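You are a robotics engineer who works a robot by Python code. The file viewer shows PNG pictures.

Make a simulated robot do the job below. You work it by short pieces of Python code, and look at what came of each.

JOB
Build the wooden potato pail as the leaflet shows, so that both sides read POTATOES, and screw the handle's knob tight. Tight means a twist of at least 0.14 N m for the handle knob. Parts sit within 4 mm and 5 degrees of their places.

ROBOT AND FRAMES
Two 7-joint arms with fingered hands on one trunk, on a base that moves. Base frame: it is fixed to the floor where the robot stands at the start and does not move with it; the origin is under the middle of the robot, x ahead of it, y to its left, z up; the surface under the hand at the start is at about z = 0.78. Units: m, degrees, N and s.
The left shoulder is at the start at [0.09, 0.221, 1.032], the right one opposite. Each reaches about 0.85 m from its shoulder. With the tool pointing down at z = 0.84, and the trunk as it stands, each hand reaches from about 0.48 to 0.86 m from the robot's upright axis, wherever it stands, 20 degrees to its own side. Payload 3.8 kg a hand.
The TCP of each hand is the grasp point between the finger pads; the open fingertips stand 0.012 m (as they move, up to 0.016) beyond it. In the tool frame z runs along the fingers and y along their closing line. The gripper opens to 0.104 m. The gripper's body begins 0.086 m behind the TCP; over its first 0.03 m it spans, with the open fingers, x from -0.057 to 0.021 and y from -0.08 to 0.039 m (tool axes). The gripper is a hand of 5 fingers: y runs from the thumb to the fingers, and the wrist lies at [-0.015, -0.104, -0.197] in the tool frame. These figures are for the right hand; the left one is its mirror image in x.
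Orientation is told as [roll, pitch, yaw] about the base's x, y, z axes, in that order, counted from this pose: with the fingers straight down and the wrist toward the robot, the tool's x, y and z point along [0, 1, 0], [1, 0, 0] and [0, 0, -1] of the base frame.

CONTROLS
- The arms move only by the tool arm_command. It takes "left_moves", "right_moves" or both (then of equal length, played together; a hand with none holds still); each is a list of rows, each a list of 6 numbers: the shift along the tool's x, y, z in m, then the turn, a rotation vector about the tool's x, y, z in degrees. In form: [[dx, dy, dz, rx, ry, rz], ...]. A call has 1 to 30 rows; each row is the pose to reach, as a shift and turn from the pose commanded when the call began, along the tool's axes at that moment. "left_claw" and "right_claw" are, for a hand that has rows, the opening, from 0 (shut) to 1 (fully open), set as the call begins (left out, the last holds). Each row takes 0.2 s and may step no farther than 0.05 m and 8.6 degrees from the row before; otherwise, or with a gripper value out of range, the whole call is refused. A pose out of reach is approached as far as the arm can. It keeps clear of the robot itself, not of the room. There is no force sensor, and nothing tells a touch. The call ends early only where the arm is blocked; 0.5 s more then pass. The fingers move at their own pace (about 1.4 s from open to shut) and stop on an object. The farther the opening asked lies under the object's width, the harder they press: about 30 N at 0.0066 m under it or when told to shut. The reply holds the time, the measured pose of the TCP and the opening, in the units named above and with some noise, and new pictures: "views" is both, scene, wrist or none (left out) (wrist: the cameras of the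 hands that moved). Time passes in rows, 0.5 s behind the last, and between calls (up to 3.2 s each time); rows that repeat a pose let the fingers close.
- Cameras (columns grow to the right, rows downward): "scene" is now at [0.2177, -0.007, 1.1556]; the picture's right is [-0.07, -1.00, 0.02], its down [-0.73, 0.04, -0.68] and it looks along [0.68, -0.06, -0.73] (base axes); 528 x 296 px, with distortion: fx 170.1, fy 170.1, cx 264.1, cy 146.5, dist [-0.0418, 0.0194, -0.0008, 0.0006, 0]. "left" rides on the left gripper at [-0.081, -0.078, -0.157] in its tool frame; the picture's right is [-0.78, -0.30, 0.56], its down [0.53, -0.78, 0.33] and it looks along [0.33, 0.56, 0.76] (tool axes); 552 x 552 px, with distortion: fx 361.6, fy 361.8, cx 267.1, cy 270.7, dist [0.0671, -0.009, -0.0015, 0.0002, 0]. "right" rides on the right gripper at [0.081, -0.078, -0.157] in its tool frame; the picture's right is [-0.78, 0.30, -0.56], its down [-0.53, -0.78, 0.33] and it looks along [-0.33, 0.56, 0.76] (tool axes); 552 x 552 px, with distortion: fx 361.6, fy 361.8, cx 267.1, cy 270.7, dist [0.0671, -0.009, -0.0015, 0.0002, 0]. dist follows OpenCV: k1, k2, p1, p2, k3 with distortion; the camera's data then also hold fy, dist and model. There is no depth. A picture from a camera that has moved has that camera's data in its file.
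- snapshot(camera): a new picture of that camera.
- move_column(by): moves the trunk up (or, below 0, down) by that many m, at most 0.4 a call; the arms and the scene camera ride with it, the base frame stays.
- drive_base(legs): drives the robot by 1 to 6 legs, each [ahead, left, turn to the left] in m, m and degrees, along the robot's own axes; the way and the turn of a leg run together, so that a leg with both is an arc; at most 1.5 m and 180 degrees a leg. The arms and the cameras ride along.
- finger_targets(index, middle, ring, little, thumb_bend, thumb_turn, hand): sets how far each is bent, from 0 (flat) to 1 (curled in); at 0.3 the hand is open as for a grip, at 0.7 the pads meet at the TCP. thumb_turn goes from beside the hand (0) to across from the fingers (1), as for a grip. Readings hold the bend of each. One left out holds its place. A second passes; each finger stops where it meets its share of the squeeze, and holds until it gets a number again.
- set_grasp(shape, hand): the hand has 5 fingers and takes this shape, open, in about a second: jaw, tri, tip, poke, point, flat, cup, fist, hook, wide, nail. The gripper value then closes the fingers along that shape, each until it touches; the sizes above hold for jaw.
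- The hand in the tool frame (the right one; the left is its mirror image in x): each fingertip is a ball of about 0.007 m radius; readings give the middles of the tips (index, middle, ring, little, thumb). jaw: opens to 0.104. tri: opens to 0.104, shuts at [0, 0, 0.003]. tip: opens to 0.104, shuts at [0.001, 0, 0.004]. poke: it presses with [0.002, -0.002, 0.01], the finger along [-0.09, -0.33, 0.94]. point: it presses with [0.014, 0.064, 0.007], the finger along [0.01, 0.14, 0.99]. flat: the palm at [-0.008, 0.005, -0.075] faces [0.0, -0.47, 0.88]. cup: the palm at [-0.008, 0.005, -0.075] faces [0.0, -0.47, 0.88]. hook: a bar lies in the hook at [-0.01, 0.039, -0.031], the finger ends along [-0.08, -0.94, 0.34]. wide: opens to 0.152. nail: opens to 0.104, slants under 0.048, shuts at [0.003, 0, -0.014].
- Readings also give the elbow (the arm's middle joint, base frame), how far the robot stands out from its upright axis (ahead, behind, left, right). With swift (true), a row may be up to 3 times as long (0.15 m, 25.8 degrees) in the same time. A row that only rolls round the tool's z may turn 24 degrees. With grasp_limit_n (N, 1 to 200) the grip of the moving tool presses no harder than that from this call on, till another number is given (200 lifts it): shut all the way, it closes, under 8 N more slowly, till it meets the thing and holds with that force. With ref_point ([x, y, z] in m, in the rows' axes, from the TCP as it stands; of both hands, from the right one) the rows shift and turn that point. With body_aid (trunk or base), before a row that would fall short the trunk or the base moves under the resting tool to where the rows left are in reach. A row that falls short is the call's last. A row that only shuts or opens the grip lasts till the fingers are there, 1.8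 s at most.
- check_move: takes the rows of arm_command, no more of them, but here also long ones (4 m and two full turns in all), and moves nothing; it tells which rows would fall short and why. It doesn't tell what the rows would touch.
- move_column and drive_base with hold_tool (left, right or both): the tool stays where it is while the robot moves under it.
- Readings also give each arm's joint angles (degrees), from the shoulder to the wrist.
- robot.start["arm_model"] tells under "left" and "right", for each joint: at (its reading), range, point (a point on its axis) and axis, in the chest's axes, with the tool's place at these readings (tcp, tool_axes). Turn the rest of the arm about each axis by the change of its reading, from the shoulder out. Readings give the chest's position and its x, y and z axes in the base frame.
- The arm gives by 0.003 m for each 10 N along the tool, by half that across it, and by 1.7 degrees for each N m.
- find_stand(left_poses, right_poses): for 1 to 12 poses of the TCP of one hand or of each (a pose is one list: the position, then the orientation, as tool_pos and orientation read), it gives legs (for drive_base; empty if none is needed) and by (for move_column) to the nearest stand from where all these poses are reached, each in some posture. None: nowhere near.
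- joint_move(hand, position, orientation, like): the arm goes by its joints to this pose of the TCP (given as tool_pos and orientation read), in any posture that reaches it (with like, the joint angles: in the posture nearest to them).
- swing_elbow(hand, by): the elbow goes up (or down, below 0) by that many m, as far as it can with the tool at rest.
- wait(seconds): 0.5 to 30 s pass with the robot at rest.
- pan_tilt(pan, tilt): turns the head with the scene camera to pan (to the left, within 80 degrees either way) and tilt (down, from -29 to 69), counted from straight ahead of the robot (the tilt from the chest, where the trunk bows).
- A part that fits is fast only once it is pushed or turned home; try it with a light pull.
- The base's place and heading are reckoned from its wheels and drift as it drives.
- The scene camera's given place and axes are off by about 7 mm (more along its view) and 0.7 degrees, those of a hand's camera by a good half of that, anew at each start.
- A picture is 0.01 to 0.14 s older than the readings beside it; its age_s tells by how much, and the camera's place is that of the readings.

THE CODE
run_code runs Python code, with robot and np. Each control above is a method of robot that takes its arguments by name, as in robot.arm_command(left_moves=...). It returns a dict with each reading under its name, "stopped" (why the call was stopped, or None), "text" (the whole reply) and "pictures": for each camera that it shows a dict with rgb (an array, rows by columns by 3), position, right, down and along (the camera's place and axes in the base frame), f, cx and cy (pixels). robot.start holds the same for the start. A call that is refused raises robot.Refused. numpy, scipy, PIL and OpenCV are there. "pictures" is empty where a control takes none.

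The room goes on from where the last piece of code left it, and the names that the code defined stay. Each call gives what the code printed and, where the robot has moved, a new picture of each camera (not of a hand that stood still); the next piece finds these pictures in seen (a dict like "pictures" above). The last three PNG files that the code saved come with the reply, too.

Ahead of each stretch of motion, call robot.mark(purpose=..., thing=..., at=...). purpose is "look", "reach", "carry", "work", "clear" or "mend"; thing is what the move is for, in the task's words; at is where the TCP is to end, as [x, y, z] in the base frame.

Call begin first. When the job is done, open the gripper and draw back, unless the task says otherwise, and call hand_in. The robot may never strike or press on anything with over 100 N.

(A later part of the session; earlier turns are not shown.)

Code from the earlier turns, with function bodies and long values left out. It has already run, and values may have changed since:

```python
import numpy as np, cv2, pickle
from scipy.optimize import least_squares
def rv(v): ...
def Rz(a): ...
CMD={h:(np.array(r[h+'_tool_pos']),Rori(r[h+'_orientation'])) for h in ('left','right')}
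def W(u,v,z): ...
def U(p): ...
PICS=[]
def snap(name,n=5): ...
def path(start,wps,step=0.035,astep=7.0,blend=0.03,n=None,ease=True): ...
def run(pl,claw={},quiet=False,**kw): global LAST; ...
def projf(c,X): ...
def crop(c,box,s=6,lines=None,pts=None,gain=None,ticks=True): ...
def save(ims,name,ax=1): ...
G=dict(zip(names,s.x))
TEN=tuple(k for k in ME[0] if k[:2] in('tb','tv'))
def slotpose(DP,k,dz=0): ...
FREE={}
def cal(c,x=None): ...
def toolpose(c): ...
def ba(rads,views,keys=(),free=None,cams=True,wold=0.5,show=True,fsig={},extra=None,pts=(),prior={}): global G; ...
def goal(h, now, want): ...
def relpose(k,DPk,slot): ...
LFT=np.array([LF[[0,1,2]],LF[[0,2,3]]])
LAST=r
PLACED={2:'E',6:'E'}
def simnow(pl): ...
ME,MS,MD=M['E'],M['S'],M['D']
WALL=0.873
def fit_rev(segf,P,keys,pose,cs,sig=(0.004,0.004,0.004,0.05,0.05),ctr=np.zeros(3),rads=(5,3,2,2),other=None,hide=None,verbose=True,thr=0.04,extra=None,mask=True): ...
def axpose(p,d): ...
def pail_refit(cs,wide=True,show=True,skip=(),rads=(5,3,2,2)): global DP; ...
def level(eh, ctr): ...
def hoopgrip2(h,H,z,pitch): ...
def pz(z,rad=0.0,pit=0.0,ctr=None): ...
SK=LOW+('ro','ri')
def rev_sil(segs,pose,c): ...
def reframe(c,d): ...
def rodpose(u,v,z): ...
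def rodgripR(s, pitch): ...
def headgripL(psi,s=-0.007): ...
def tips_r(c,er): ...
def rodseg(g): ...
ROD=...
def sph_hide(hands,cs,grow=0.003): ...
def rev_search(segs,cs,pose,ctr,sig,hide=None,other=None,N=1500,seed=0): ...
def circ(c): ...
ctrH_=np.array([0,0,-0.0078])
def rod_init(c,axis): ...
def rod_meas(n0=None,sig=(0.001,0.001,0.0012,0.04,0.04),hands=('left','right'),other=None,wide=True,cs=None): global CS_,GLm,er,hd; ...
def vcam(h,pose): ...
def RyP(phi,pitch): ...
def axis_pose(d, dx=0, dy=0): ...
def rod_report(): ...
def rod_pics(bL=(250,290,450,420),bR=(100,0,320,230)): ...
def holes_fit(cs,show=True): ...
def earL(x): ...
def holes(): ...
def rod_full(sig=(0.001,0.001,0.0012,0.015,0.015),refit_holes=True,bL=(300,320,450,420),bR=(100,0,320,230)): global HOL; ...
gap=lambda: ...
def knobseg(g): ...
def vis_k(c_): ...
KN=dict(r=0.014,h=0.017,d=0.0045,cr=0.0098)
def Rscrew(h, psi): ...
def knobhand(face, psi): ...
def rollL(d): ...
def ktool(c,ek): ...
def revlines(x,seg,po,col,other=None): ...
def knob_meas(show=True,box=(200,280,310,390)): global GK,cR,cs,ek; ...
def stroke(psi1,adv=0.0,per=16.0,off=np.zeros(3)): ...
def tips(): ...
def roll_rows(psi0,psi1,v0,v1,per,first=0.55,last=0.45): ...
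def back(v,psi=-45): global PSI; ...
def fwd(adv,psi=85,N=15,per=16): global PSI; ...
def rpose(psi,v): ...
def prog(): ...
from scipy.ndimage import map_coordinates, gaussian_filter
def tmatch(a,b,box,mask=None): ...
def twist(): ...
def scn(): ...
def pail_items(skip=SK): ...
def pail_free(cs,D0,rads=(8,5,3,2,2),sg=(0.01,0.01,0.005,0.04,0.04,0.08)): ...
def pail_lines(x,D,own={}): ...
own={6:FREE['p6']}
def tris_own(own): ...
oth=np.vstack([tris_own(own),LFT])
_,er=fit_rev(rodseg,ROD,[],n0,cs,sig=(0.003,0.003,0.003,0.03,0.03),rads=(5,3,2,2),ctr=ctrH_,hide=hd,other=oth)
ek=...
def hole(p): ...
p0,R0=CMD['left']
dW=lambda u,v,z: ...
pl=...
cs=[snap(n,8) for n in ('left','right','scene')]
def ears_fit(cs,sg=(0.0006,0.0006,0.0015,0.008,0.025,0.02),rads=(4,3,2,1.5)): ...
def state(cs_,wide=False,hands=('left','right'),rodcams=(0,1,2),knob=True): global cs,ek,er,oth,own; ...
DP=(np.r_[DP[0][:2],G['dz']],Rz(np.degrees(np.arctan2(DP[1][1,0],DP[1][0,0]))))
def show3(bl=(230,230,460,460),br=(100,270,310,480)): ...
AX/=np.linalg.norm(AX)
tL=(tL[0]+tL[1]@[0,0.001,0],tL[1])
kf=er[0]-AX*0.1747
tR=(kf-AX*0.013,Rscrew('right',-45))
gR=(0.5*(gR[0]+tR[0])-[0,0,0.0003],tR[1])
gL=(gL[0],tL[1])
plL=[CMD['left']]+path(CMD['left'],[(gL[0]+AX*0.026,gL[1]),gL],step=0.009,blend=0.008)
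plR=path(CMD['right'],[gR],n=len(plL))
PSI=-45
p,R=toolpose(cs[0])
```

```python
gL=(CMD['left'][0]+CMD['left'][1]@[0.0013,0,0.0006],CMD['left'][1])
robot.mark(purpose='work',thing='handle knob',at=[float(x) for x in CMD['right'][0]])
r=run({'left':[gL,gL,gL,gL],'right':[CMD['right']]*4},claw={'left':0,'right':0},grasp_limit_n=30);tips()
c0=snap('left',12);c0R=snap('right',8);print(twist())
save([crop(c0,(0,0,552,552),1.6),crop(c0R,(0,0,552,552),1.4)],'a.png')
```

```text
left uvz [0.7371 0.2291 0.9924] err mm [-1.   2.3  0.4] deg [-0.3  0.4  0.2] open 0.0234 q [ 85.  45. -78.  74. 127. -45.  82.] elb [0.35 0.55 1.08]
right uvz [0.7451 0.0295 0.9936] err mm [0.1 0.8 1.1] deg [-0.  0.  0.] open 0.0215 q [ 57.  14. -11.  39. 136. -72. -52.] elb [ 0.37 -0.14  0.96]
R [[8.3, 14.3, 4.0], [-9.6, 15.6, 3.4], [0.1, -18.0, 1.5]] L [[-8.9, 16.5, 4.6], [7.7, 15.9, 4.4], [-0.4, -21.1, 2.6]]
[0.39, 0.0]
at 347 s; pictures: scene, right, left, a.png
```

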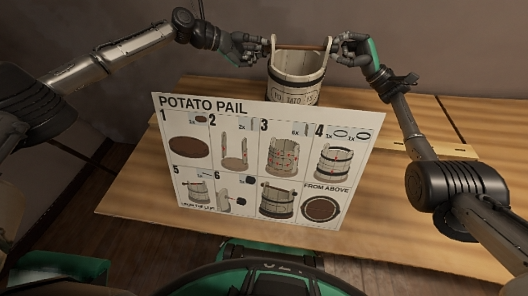

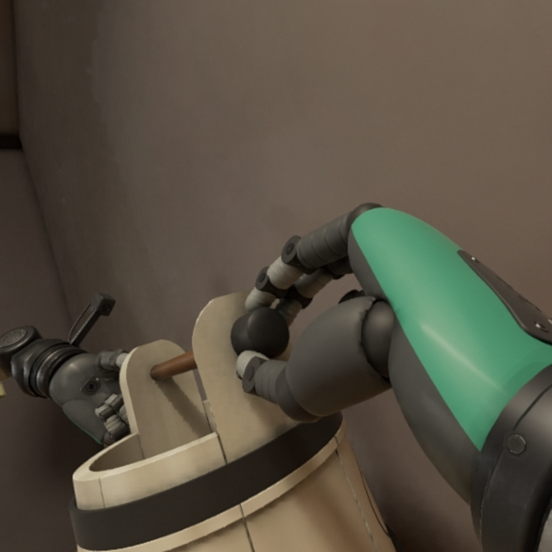

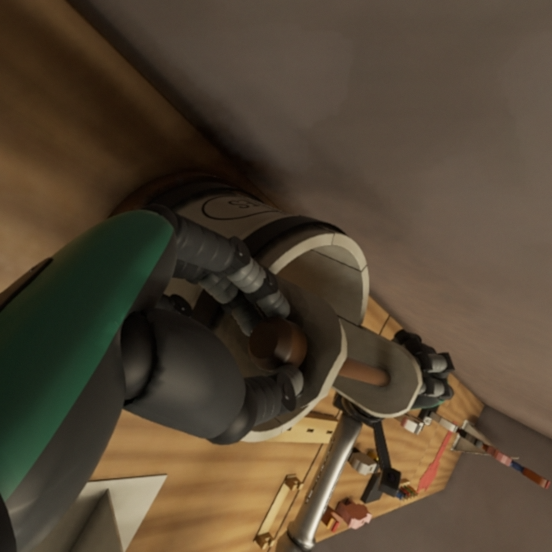

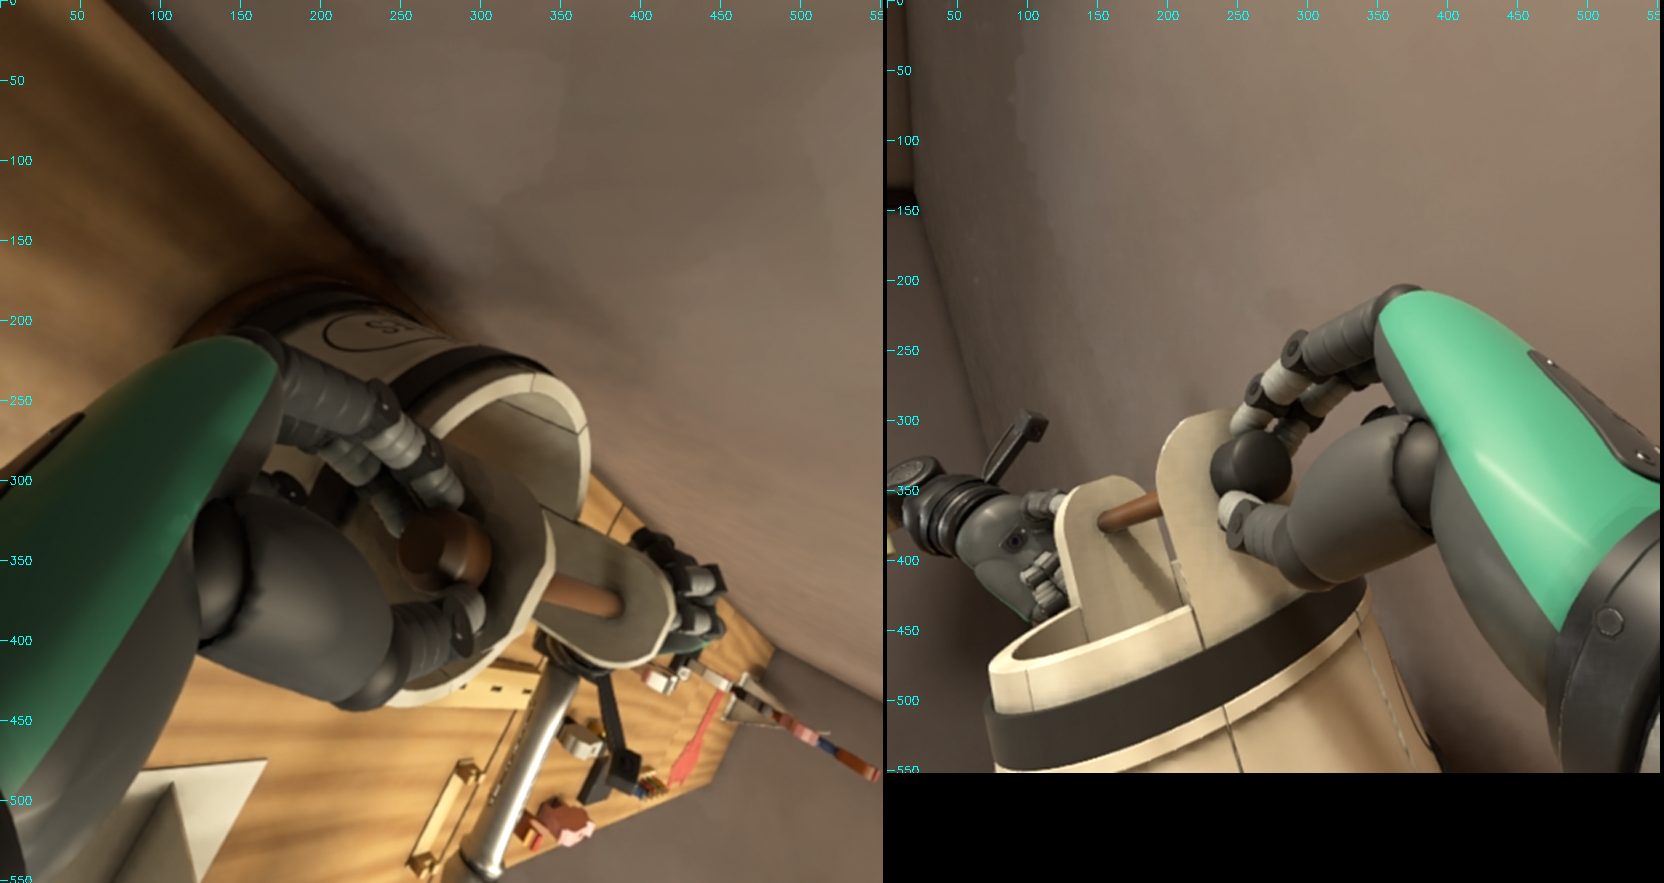

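```python
KL=np.array([[361.6,0,267.1],[0,361.8,270.7],[0,0,1]]);DL=np.array([0.0671,-0.009,-0.0015,0.0002,0])
MS=np.zeros((552,552),np.uint8)
for poly in ([(4,4),(250,4),(250,150),(150,160),(90,205),(4,270)],[(70,547),(100,470),(140,440),(215,465),(280,455),(300,465),(275,547)],[(410,440),(460,405),(547,400),(547,547),(410,547)],[(374,275),(410,310),(398,322),(374,318)]):
    cv2.fillPoly(MS,[np.array(poly,np.int32)],1)
def camrot(a,b,mask=MS):
    def prep(c):
        g=np.log(c['rgb'].astype(float).mean(2)+12);return gaussian_filter(g,1.2)-gaussian_filter(g,7)
    A,B=prep(a),prep(b);gy,gx=np.gradient(A);m=(mask>0)&(np.hypot(gx,gy)>0.004);yy,xx=np.nonzero(m)
    n=cv2.undistortPoints(np.c_[xx,yy].astype(float)[:,None],KL,DL)[:,0];Rc=np.c_[a['right'],a['down'],a['along']];d=np.c_[n,np.ones(len(n))]@Rc.T;o=np.array(a['position'])
    du=U(d);ou=U(o);t=np.minimum(np.where(du[:,2]<-1e-3,(0.78-ou[2])/np.minimum(du[:,2],-1e-3),9),np.where(du[:,0]>1e-3,(WALL-ou[0])/np.maximum(du[:,0],1e-3),9));t=np.minimum(t,1.5)
    X=o+d*t[:,None];p=toolpose(a)[0];base=projf(a,X)
    def f(x):
        R=rv(W(*x[3:6])*1e-3);Xn=(X-p-W(*x[:3])*1e-3)@R+p
        q=projf(a,Xn)-base;return (map_coordinates(B,[yy+q[:,1],xx+q[:,0]],order=1)*x[6]-A[yy,xx])/0.004
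    s=least_squares(f,np.r_[np.zeros(6),1],loss='cauchy',diff_step=None,x_scale=[1]*6+[0.1],jac=lambda x:np.stack([(f(x+h)-f(x-h))/(2*h.sum()) for h in np.diag([0.1]*3+[0.3]*3+[0.01])],1))
    return s.x[:3].round(2),np.degrees(s.x[3:6]*1e-3).round(3)
P={c['id']:c for c in PICS}
for i in (264,267,270,273,276,282,285,288,291,295): 
    rd=P[i]['read'];print(i,*camrot(cal(P[279]),cal(P[i])),'read',(U(np.array(rd['left_tool_pos'])-np.array(P[279]['read']['left_tool_pos']))*1e3).round(1))
print('open->closed',*camrot(cs[0],c0))
print('same',*camrot(c0,snap('left',12)))
```

```text
264 [-0.02 -0.09 -0.13] [-0.018  0.015 -0.037] read [ 0.  -0.1 -0.1]
267 [ 0.   -0.01 -0.11] [-0.012  0.016 -0.029] read [ 0.   0.  -0.1]
270 [-0.02 -0.03 -0.18] [-0.02   0.012 -0.04 ] read [-0.   0.1 -0.1]
273 [-0.13  0.21 -0.01] [-0.018  0.037 -0.009] read [0.1 0.4 0. ]
276 [ 0.13 -0.15 -0.04] [-0.046  0.097 -0.036] read [ 0.  -0.3  0. ]
282 [ 0.29  0.42 -0.61] [-0.08   0.08  -0.008] read [-0.1  1.  -1.4]
285 [ 0.04 -0.06 -0.11] [-0.003  0.013 -0.002] read [-1.2  0.9  0.1]
288 [ 0.21 -0.02  0.04] [-0.002 -0.001  0.009] read [-1.   1.   0.2]
291 [-0.15 -0.12  0.11] [ 0.009 -0.004  0.016] read [-1.2  0.9  0.2]
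295 [ 0.05 -0.04 -0.39] [ 0.03   0.029 -0.034] read [-1.2  1.  -0.2]
open->closed [-0.57  0.1  -0.84] [0.007 0.032 0.003]
same [ 0.  0. -0.] [-0.     0.001  0.   ]
at 347 s; pictures: none, as the robot has not moved
```

```python
TL=[]
def step(deg,n=2):
    global PSI
    p0,R0=CMD['right'];pl=[(p0,R0@Rz(deg*(i+1)/n)) for i in range(n)]
    robot.mark(purpose='work',thing='handle knob',at=[float(x) for x in p0])
    r=run({'right':pl});PSI+=deg;tips()
    c=snap('left',12);cr=snap('right',8);t,a=camrot(c0,c);print('psi',PSI,'left shift',t,'turn',a,'-> N m',round(a[1]/1.7,3),'read twist',twist());TL.append((PSI,c,cr))
    save([crop(c0,(220,280,330,420),3.5),crop(c,(220,280,330,420),3.5),crop(c0R,(210,270,320,410),3.5),crop(cr,(210,270,320,410),3.5)],'a.png')
step(8)
```

```text
left uvz [0.737  0.2289 0.9927] err mm [-1.1  2.1  0.7] deg [-0.3  0.4  0.2] open 0.019 q [ 85.  45. -78.  74. 127. -45.  82.] elb [0.35 0.55 1.08]
right uvz [0.7449 0.0292 0.9939] err mm [-0.1  0.6  1.4] deg [ 0.2 -0.1 -0.1] open 0.0185 q [ 53.  17. -14.  48. 136. -64. -42.] elb [ 0.35 -0.16  0.95]
R [[8.3, 14.3, 4.0], [-8.9, 16.2, 3.3], [-0.5, -16.7, 1.7]] L [[-8.6, 16.1, 4.3], [10.2, 15.3, 4.4], [-1.9, -19.0, 3.6]]
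psi -37 left shift [-0.1  -0.25  0.25] turn [ 0.014  0.029 -0.006] -> N m 0.017 read twist [0.39, -0.09]
at 348 s; pictures: scene, right, left, a.png
```

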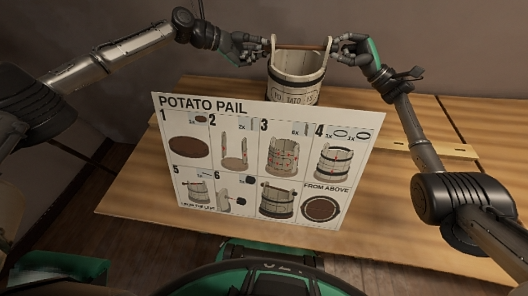

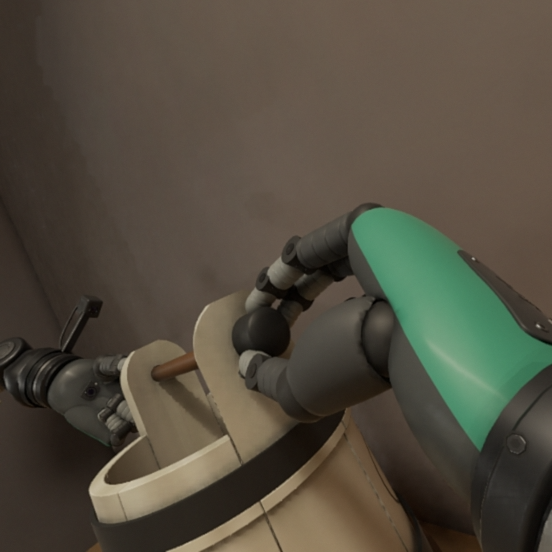

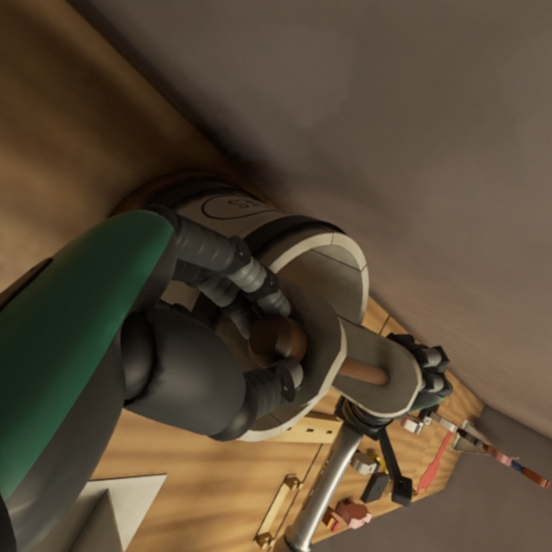

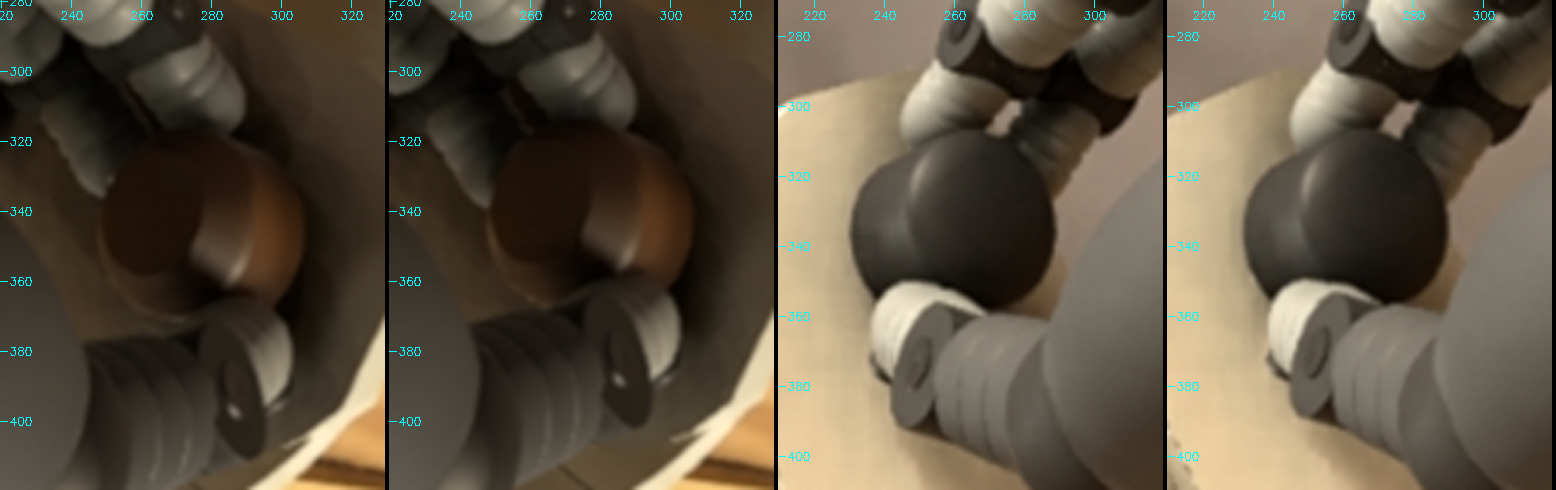

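```python
def step(deg,n=2):
    global PSI
    p0,R0=CMD['right'];pl=[(p0,R0@Rz(deg*(i+1)/n)) for i in range(n)]
    robot.mark(purpose='work',thing='handle knob',at=[float(x) for x in p0])
    r=run({'right':pl});PSI+=deg;tips()
    c=snap('left',12);cr=snap('right',8);t,a=camrot(c0,c);print('psi',PSI,'left shift',t,'turn',a,'-> N m',round(a[1]/1.7,3),'read twist',twist());TL.append((PSI,c,cr))
    a_,b_=TL[0][1:]
    print('L px',{k:tmatch(a_,c,b).round(1).tolist() for k,b in {'thumb':(275,365,300,400),'index':(262,292,288,312),'head':(285,320,310,350)}.items()},'R px',{k:tmatch(b_,cr,b).round(1).tolist() for k,b in {'thumb':(240,352,265,385),'index':(250,288,275,304),'knob':(240,312,262,340)}.items()})
    save([crop(a_,(220,280,330,420),3.5),crop(c,(220,280,330,420),3.5),crop(b_,(210,270,320,410),3.5),crop(cr,(210,270,320,410),3.5)],'a.png')
step(8)
```

```text
left uvz [0.7369 0.229  0.9929] err mm [-1.2  2.2  0.9] deg [-0.2  0.4  0.1] open 0.0176 q [ 85.  45. -78.  74. 127. -45.  82.] elb [0.35 0.55 1.08]
right uvz [0.7461 0.0296 0.994 ] err mm [1.1 1.  1.5] deg [ 0.  -0.1 -0. ] open 0.0166 q [ 50.  20. -17.  55. 134. -58. -32.] elb [ 0.34 -0.17  0.94]
R [[10.1, 15.7, 3.9], [-11.5, 14.7, 3.7], [-2.2, -16.0, 2.2]] L [[-8.6, 16.1, 4.3], [10.2, 15.3, 4.4], [-2.4, -17.8, 3.5]]
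psi -29 left shift [-0.2  -0.3   0.51] turn [0.085 0.033 0.02 ] -> N m 0.019 read twist [0.39, -0.1]
L px {'thumb': [0.0, -1.6], 'index': [-0.8, -0.1], 'head': [-0.2, -0.4]} R px {'thumb': [2.6, -0.2], 'index': [-0.7, 0.2], 'knob': [0.9, 0.4]}
at 349 s; pictures: scene, right, a.png
```

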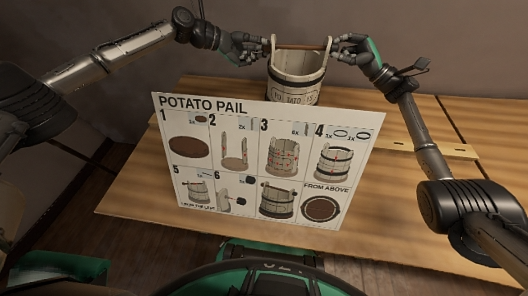

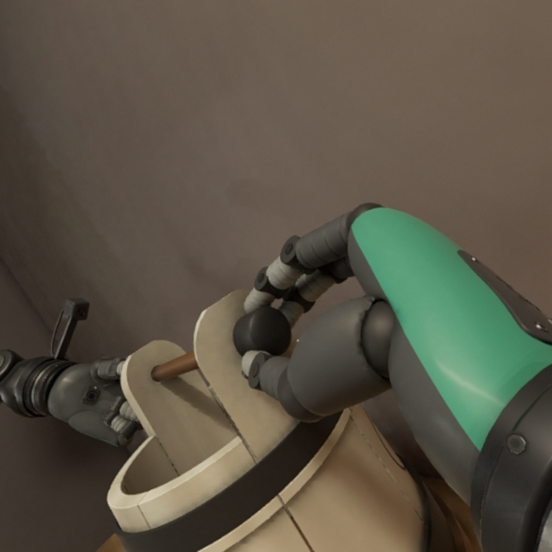

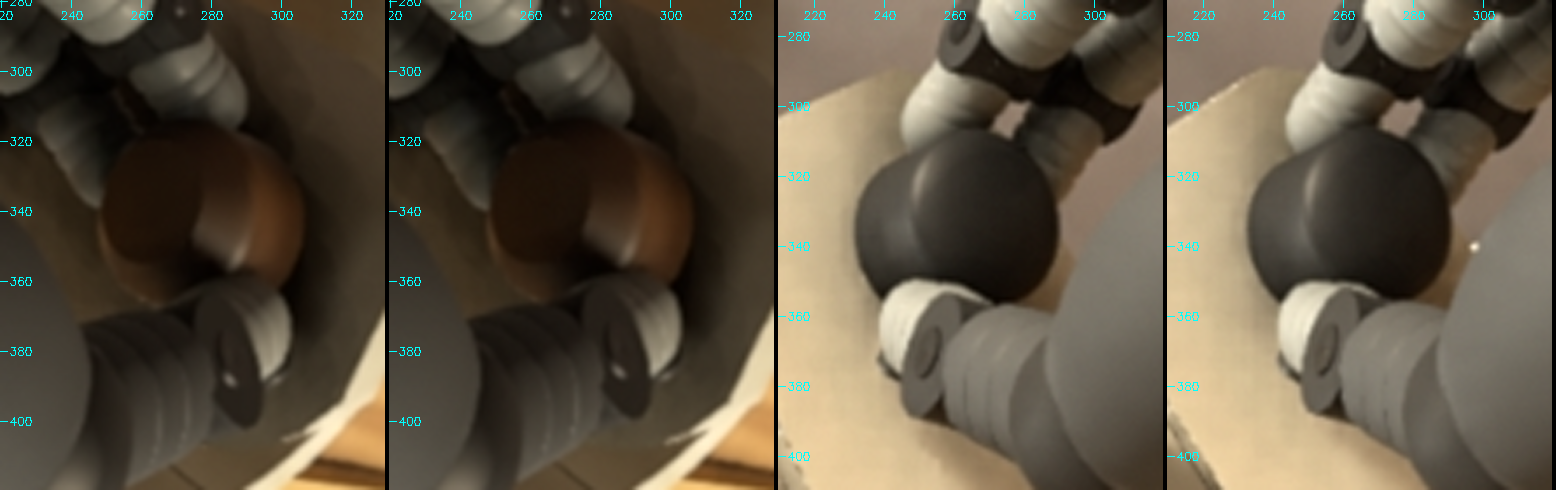

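```python
def step(deg,n=2,hold=2):
    global PSI
    p0,R0=CMD['right'];pl=[(p0,R0@Rz(deg*min((i+1)/n,1))) for i in range(n+hold)]
    robot.mark(purpose='work',thing='handle knob',at=[float(x) for x in p0])
    r=run({'right':pl,'left':[CMD['left']]*len(pl)});PSI+=deg;tips()
    c=snap('left',12);cr=snap('right',8);t,a=camrot(c0,c);print('psi',PSI,'left shift',t,'turn',a,'-> N m',round(a[1]/1.7,3),'read twist',twist());TL.append((PSI,c,cr))
    a_,b_=TL[0][1:]
    print('L px',{k:tmatch(a_,c,b).round(1).tolist() for k,b in {'thumb':(275,365,300,400),'index':(262,292,288,312),'head':(285,320,310,350)}.items()},'R px',{k:tmatch(b_,cr,b).round(1).tolist() for k,b in {'thumb':(240,352,265,385),'index':(250,288,275,304),'knob':(240,312,262,340)}.items()})
    save([crop(a_,(220,280,330,420),3.5),crop(c,(220,280,330,420),3.5),crop(b_,(210,270,320,410),3.5),crop(cr,(210,270,320,410),3.5)],'a.png')
step(6)
print(LAST['left_bend'],LAST['right_bend'])
```

```text
left uvz [0.7358 0.2283 0.9927] err mm [-2.3  1.5  0.7] deg [-0.2  0.5  0. ] open 0.0174 q [ 85.  45. -78.  74. 127. -45.  82.] elb [0.35 0.55 1.08]
right uvz [0.7451 0.0289 0.9938] err mm [0.1 0.3 1.3] deg [ 0.1 -0.4 -0.2] open 0.0171 q [ 49.  22. -19.  59. 133. -54. -24.] elb [ 0.33 -0.18  0.94]
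R [[7.3, 15.0, 3.9], [-13.2, 14.1, 3.7], [-3.3, -16.1, 2.3]] L [[-10.4, 16.0, 2.5], [10.6, 14.0, 4.2], [-3.9, -17.9, 2.2]]
psi -23 left shift [-0.83 -0.31  0.27] turn [ 0.106  0.267 -0.033] -> N m 0.157 read twist [0.49, -0.39]
L px {'thumb': [2.3, -3.3], 'index': [0.4, -0.6], 'head': [0.4, -1.3]} R px {'thumb': [3.7, -0.4], 'index': [3.8, 1.1], 'knob': [3.5, 3.0]}
[0.63, 0.65, 1.0, 1.0, 0.61, 1.0] [0.64, 0.65, 1.0, 1.0, 0.62, 1.0]
at 351 s; pictures: scene, right, a.png
```

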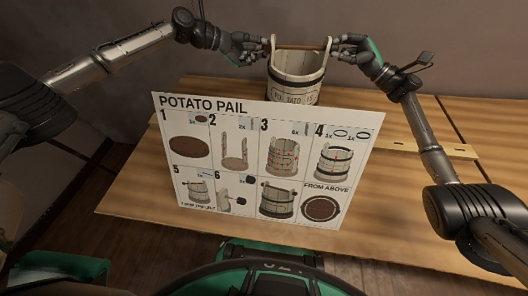

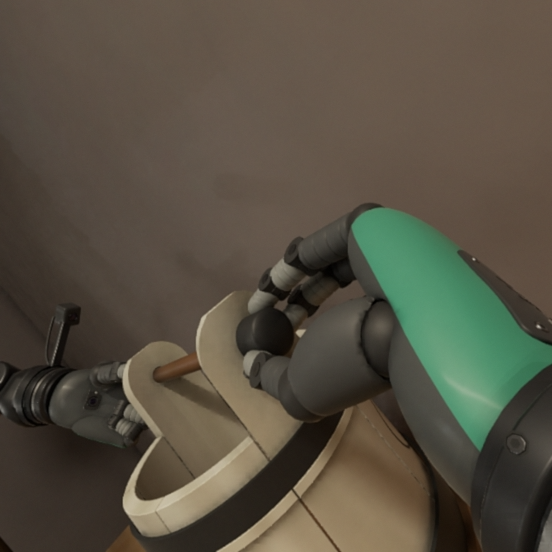

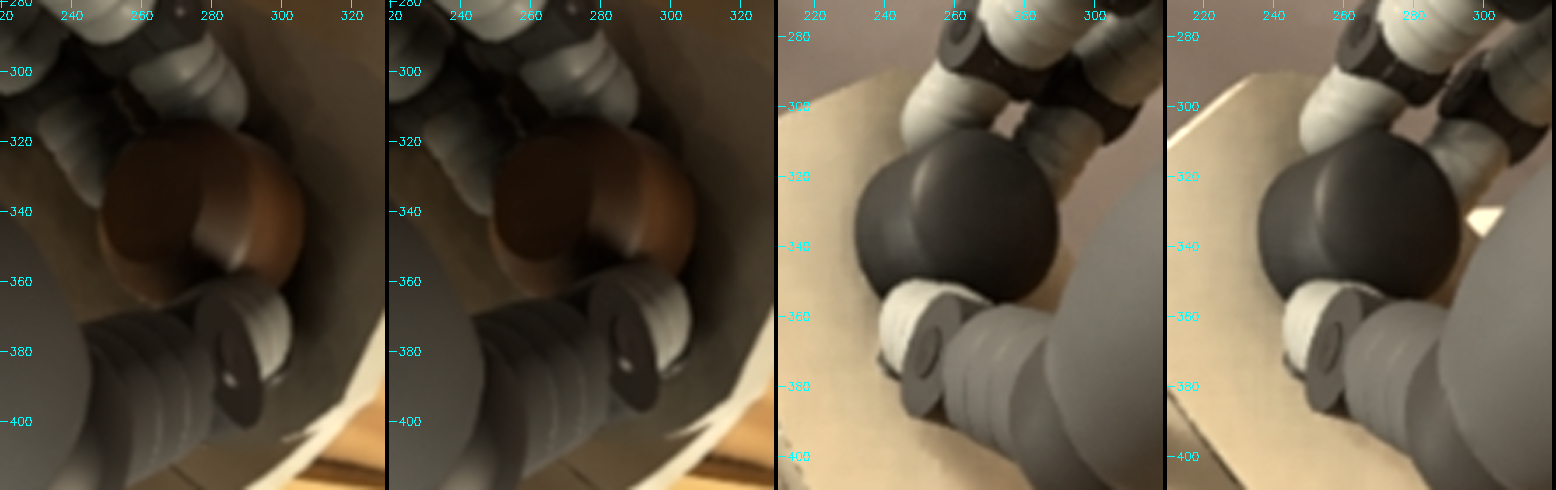

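```python
state([TL[-1][1],TL[-1][2],snap('scene',8)])
print('L tips',tips_r(cs[0],er),'R tips',tips_r(cs[1],ek));print(ktool(cs[1],ek));p,R=toolpose(cs[0]);print('head in tool',(R.T@(er[0]-p)*1e3).round(1))
show3()
```

```text
[('l', 321, 0.34, 1.3), ('r', 322, 0.47, 1.9), ('s', 323, 0.43, 0.1)]
D1 uvz [0.741  0.1307 0.8047] rot(n,t,z) [0.  0.  2.4] sd [0.4 0.4 0.2] [0.  0.  0.1]
p6 tip in slot frame mm [ -0.2   0.1 -11.8] shoulder [-0.1  0.1  0.3] rot [-0.1  0.3  0.7]
   hole [0.7382 0.2113 0.9944] nominal [0.7377 0.2121 0.9941]
p2 tip in slot frame mm [ -0.3  -0.6 -12.6] shoulder [-0.3 -0.6 -0.5] rot [-0.1 -0.3 -0.3]
   hole [0.7448 0.0481 0.9936] nominal [0.7445 0.0492 0.9941]
{} o [0.7377 0.2174 0.9941] axis [ 0.0462 -0.9989 -0.0064] sd [0.1 0.3 0.4 3.  1.5] [77, 48, 127]
{} o [0.7463 0.0411 0.9935] axis [ 0.0463 -0.9989 -0.0016] sd [0.4 0.2 0.6 8.3 9.7] [73, 50]
length 176.5 head gap 1.8 knob gap 2.7
L tips [[16.7, -8.9, -8.6], [-1.8, -19.1, -6.9], [-7.9, 15.3, -9.2]] R tips [[8.8, 14.1, 7.9], [16.1, -5.0, 8.1], [-15.5, -8.0, 9.2]]
knob face in tool mm [-2.2  1.2 11.6] tilt [ 0.  -0.6]
head in tool [-1.7 -0.7 11.2]
at 351 s; pictures: a.png
```

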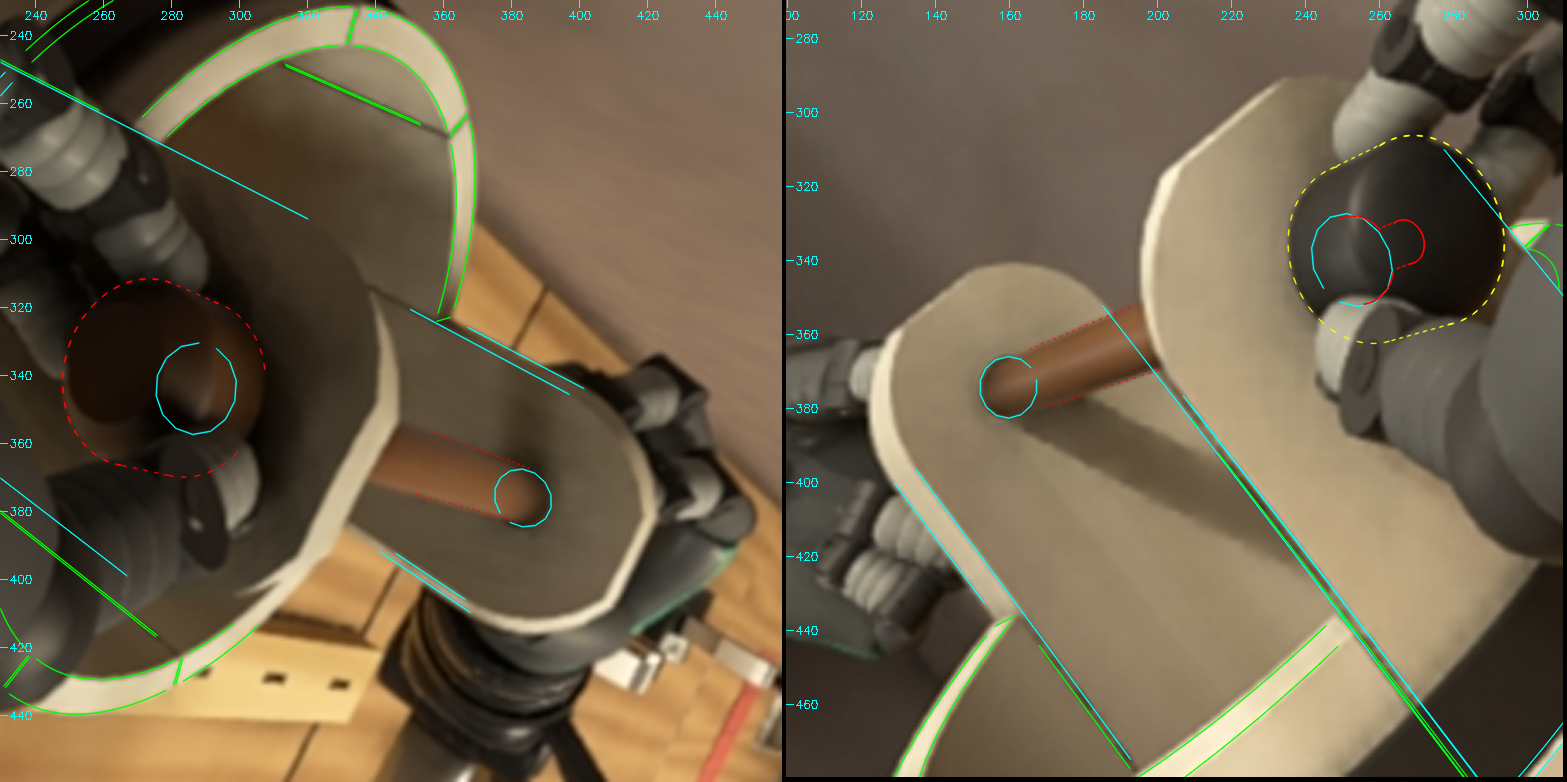

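```python
step(6,hold=1)
```

```text
left uvz [0.7362 0.2281 0.9927] err mm [-1.9  1.3  0.7] deg [ 0.   0.5 -0. ] open 0.0175 q [ 85.  45. -78.  74. 127. -46.  82.] elb [0.35 0.55 1.08]
right uvz [0.7453 0.0289 0.9941] err mm [0.3 0.3 1.6] deg [ 0.4 -0.7 -0.2] open 0.0171 q [ 49.  24. -21.  62. 131. -50. -16.] elb [ 0.33 -0.19  0.94]
R [[7.3, 15.0, 3.9], [-13.2, 13.6, 4.2], [-3.3, -16.1, 2.3]] L [[-10.4, 17.2, 3.2], [10.8, 14.6, 4.0], [-3.2, -18.0, 1.9]]
psi -17 left shift [-0.56 -0.47  0.43] turn [ 0.308  0.121 -0.095] -> N m 0.071 read twist [0.5, -0.68]
L px {'thumb': [2.3, -4.0], 'index': [-0.0, -0.7], 'head': [0.2, -1.7]} R px {'thumb': [3.3, -0.2], 'index': [4.3, 1.3], 'knob': [3.7, 1.8]}
at 352 s; pictures: scene, right, a.png
```

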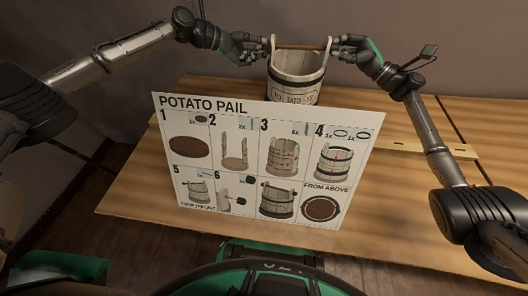

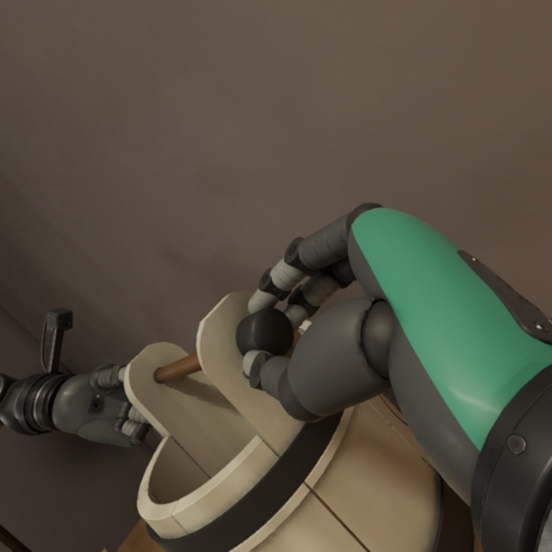

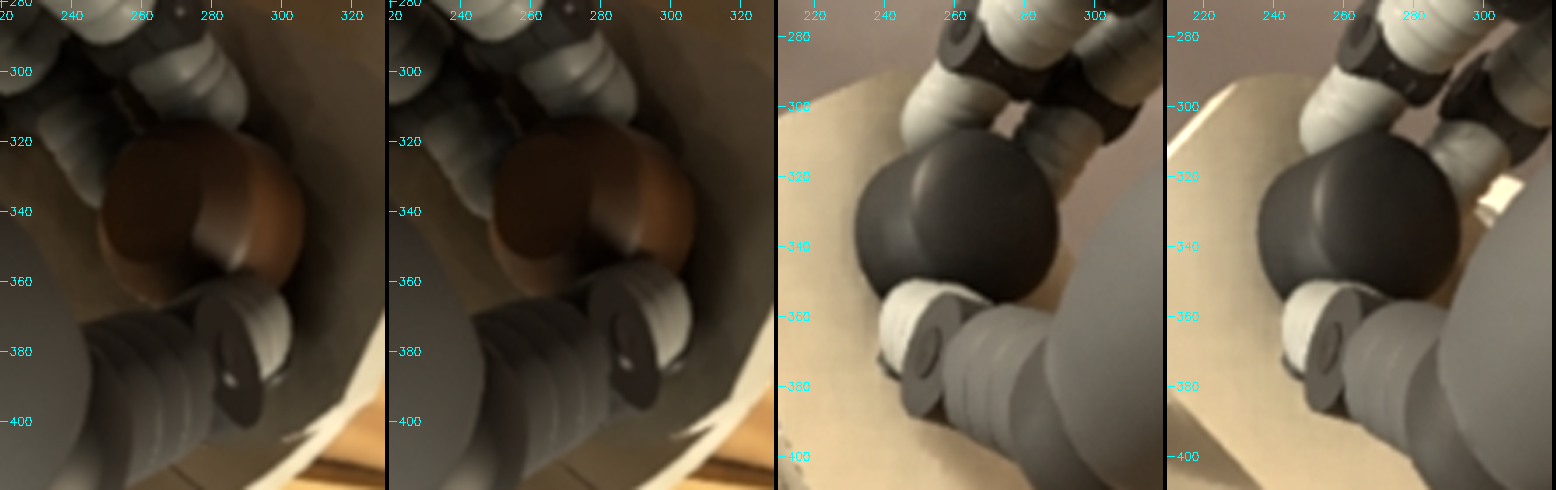

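```python
def enh(c,box,s=6,sg=4,k=14):
    x0,y0,x1,y1=box;g=np.log(c['rgb'].astype(float).mean(2)+4);h=gaussian_filter(g,0.6)-gaussian_filter(g,sg)
    im=np.clip(128+h[y0:y1,x0:x1]*k*128,0,255).astype(np.uint8);return np.repeat(cv2.resize(im,None,fx=s,fy=s,interpolation=cv2.INTER_CUBIC)[...,None],3,2).copy()
save([np.vstack([np.hstack([enh(t[1],(245,308,312,372),6,2.5,10) for t in TL]),np.hstack([enh(t[1],(330,345,397,395),6,2.5,10) for t in TL]),np.hstack([enh(t[2],(228,300,295,364),6,2.5,12) for t in TL])])],'a.png')
```

```text
at 352 s; pictures: a.png
```

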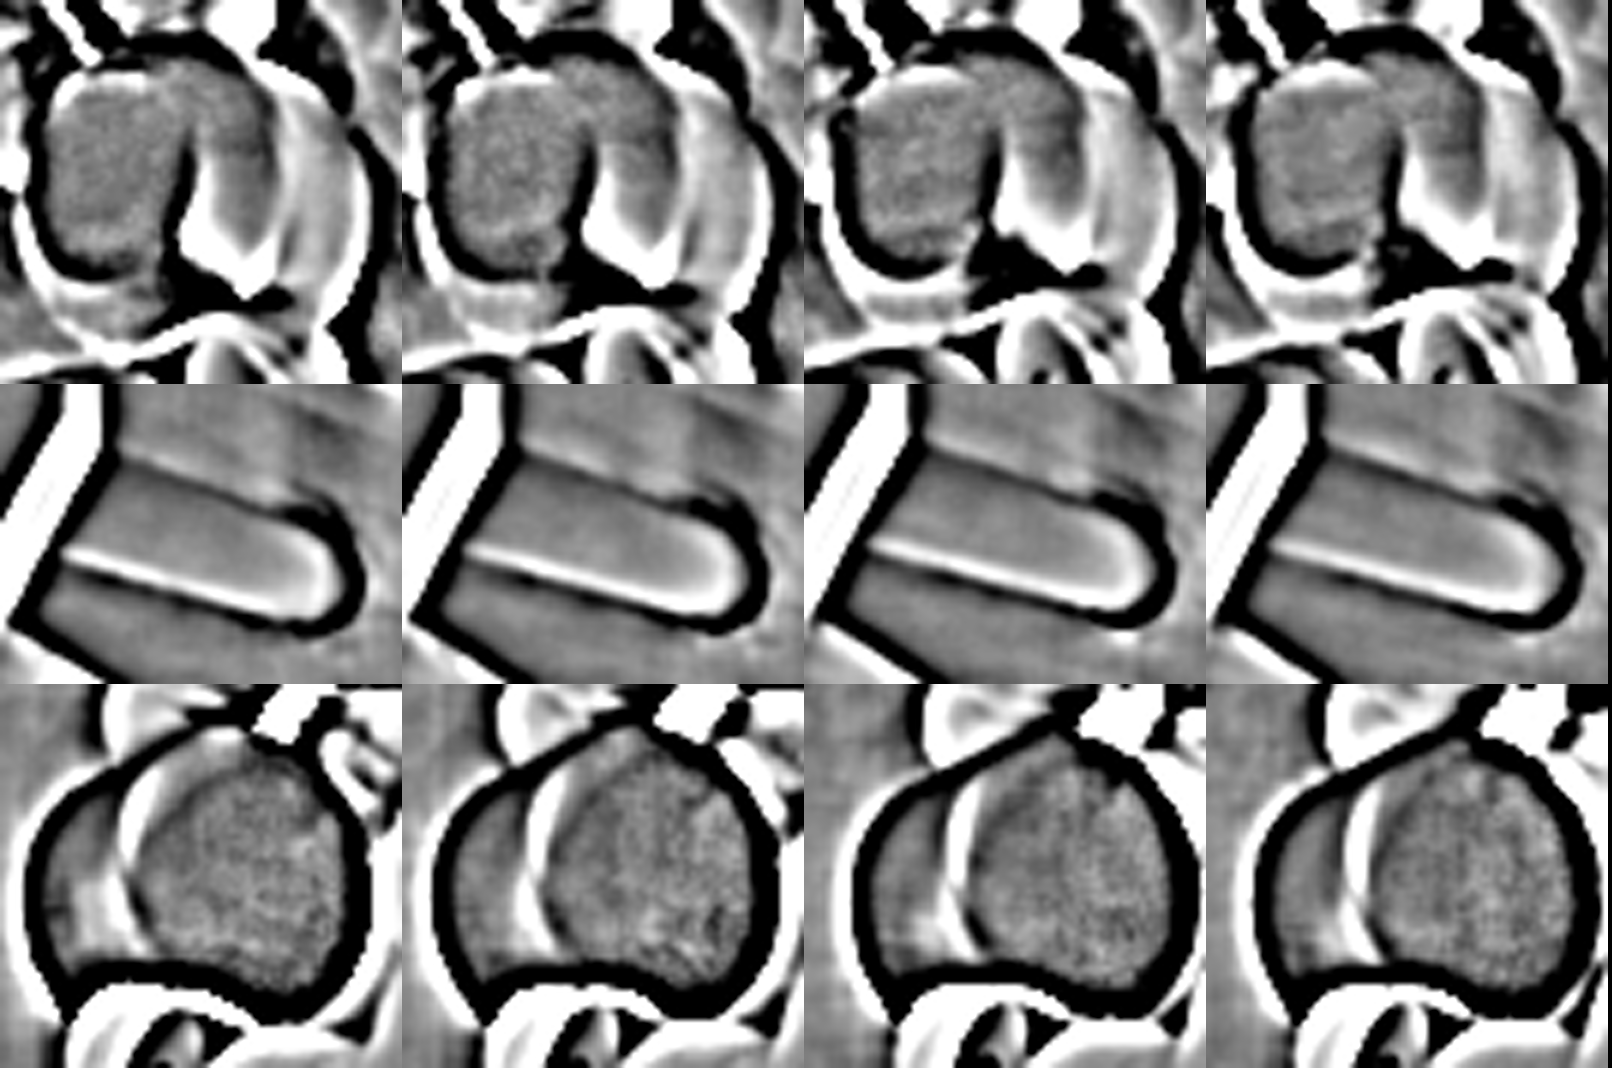

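```python
step(10,hold=1)
```

```text
left uvz [0.7364 0.2286 0.9967] err mm [-1.8  1.8  4.7] deg [-0.3  0.2  0.3] open 0.0185 q [ 85.  45. -78.  74. 127. -45.  82.] elb [0.35 0.55 1.08]
right uvz [0.7449 0.0287 0.9936] err mm [-0.1  0.1  1.1] deg [ 0.1 -0.2 -0.3] open 0.0169 q [ 50.  30. -28.  67. 130. -44.  -1.] elb [ 0.32 -0.21  0.95]
R [[6.5, 16.0, 3.6], [-13.8, 12.8, 3.3], [-0.2, -16.1, 2.2]] L [[-8.0, 11.4, 2.1], [15.5, 14.9, 3.4], [-0.2, -18.7, 2.1]]
psi -7 left shift [ 0.83 -0.92  3.8 ] turn [ 0.048 -0.142  0.147] -> N m -0.084 read twist [0.19, -0.19]
L px {'thumb': [-3.5, -0.1], 'index': [-1.7, 6.2], 'head': [-8.9, 4.5]} R px {'thumb': [0.6, -1.1], 'index': [5.0, 1.1], 'knob': [3.4, 0.3]}
at 353 s; pictures: scene, right, left, a.png
```

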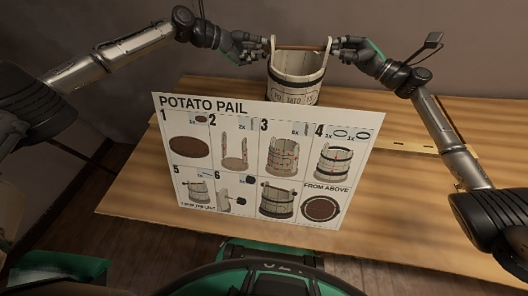

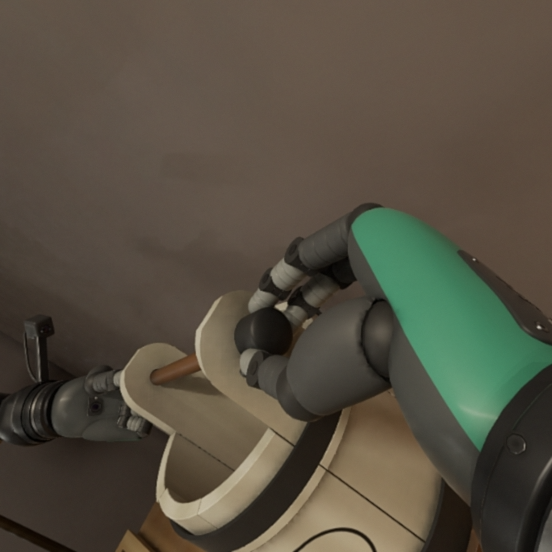

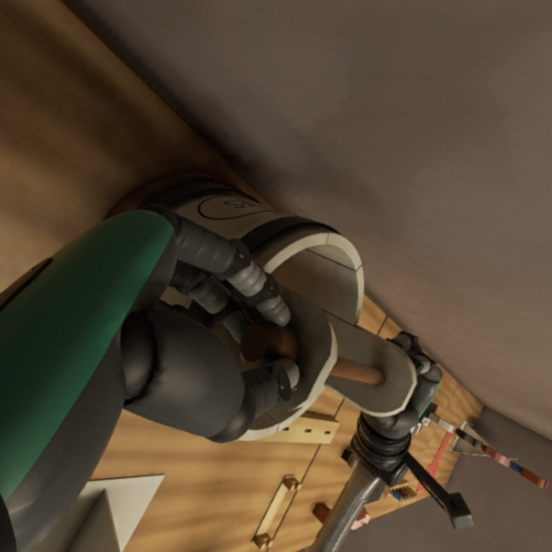

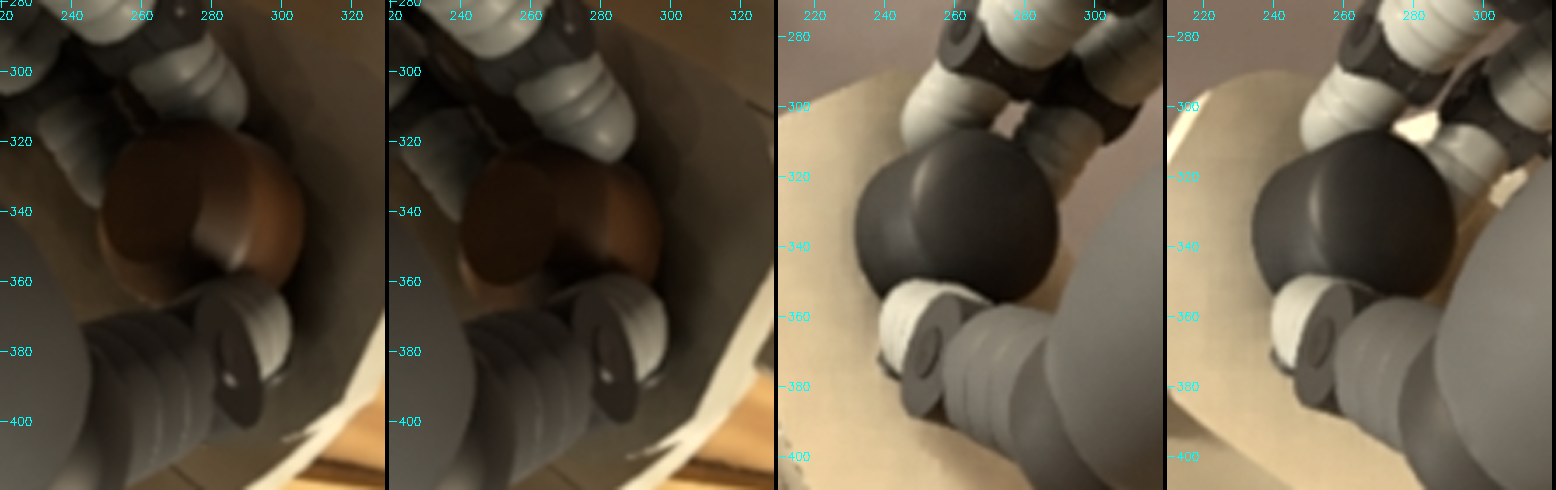

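```python
state([TL[-1][1],TL[-1][2],snap('scene',8)])
print('L tips',tips_r(cs[0],er),'R tips',tips_r(cs[1],ek));print(ktool(cs[1],ek));p,R=toolpose(cs[0]);print('head in tool',(R.T@(er[0]-p)*1e3).round(1))
show3()
for ps,cl,cr in [(-45,c0,c0R)]+TL:
    rd=cr['read'];print(ps,rd['t'],'chest',rd['chest position'],'Lq',rd['left_joint angles'],'Lori',rd['left_orientation'],'Rori',rd['right_orientation'])
```

```text
[('l', 326, 0.41, 1.5), ('r', 327, 0.75, 1.1), ('s', 328, 0.47, 0.2)]
D1 uvz [0.7406 0.1306 0.8047] rot(n,t,z) [0.  0.  2.7] sd [0.4 0.4 0.2] [0.  0.  0.1]
p6 tip in slot frame mm [  0.    0.3 -12. ] shoulder [0.1 0.1 0.2] rot [0.6 0.2 0.3]
   hole [0.7348 0.2112 0.9942] nominal [0.7368 0.212  0.9941]
p2 tip in slot frame mm [  0.2   0.7 -12. ] shoulder [0.2 0.8 0.2] rot [-0.1  0.1 -0.4]
   hole [0.7435 0.0495 0.9942] nominal [0.7444 0.0492 0.994 ]
{} o [0.7335 0.2165 0.9942] axis [ 0.0635 -0.998  -0.0015] sd [0.1 0.3 0.5 3.5 1.6] [67, 38, 154]
{} o [0.7453 0.0403 0.9936] axis [ 0.0628 -0.998   0.0004] sd [0.4 0.3 0.6 9.1 9.6] [68, 60]
length 176.7 head gap 1.2 knob gap 5.0
L tips [[17.9, -3.0, -8.6], [0.6, -19.4, -7.5], [-5.7, 17.2, -9.1]] R tips [[13.9, 9.7, 8.5], [13.2, -10.9, 8.7], [-17.2, -1.0, 9.1]]
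knob face in tool mm [-1.4  0.8 11.7] tilt [-0.  -1.5]
head in tool [ 4.8 -1.2 11. ]
-45 347.5 chest [0.1062, 0.1303, 1.1362] Lq [84.9, 44.9, -77.9, 73.9, 127.2, -45.2, 81.5] Lori [-90.4, 55.4, -3.2] Rori [90.1, -45.0, -3.1]
-37 348.4 chest [0.1062, 0.1302, 1.1361] Lq [85.0, 44.9, -77.9, 73.9, 127.2, -45.2, 81.6] Lori [-90.4, 55.4, -3.2] Rori [90.3, -37.1, -3.3]
-29 349.3 chest [0.106, 0.1302, 1.1361] Lq [85.0, 44.9, -78.0, 73.9, 127.1, -45.2, 81.7] Lori [-90.2, 55.4, -3.1] Rori [90.1, -29.1, -3.1]
-23 350.6 chest [0.1069, 0.1313, 1.1367] Lq [85.1, 44.8, -78.0, 73.8, 127.2, -45.4, 81.8] Lori [-90.2, 55.5, -3.2] Rori [90.2, -23.4, -3.3]
-17 351.7 chest [0.107, 0.1312, 1.1367] Lq [85.2, 44.8, -78.1, 73.7, 127.0, -45.5, 81.8] Lori [-89.8, 55.5, -2.9] Rori [90.5, -17.7, -3.4]
-7 352.8 chest [0.1067, 0.1312, 1.1371] Lq [85.3, 44.7, -77.9, 73.7, 127.1, -45.2, 81.8] Lori [-90.4, 55.2, -3.1] Rori [90.2, -7.2, -3.4]
at 353 s; pictures: a.png
```

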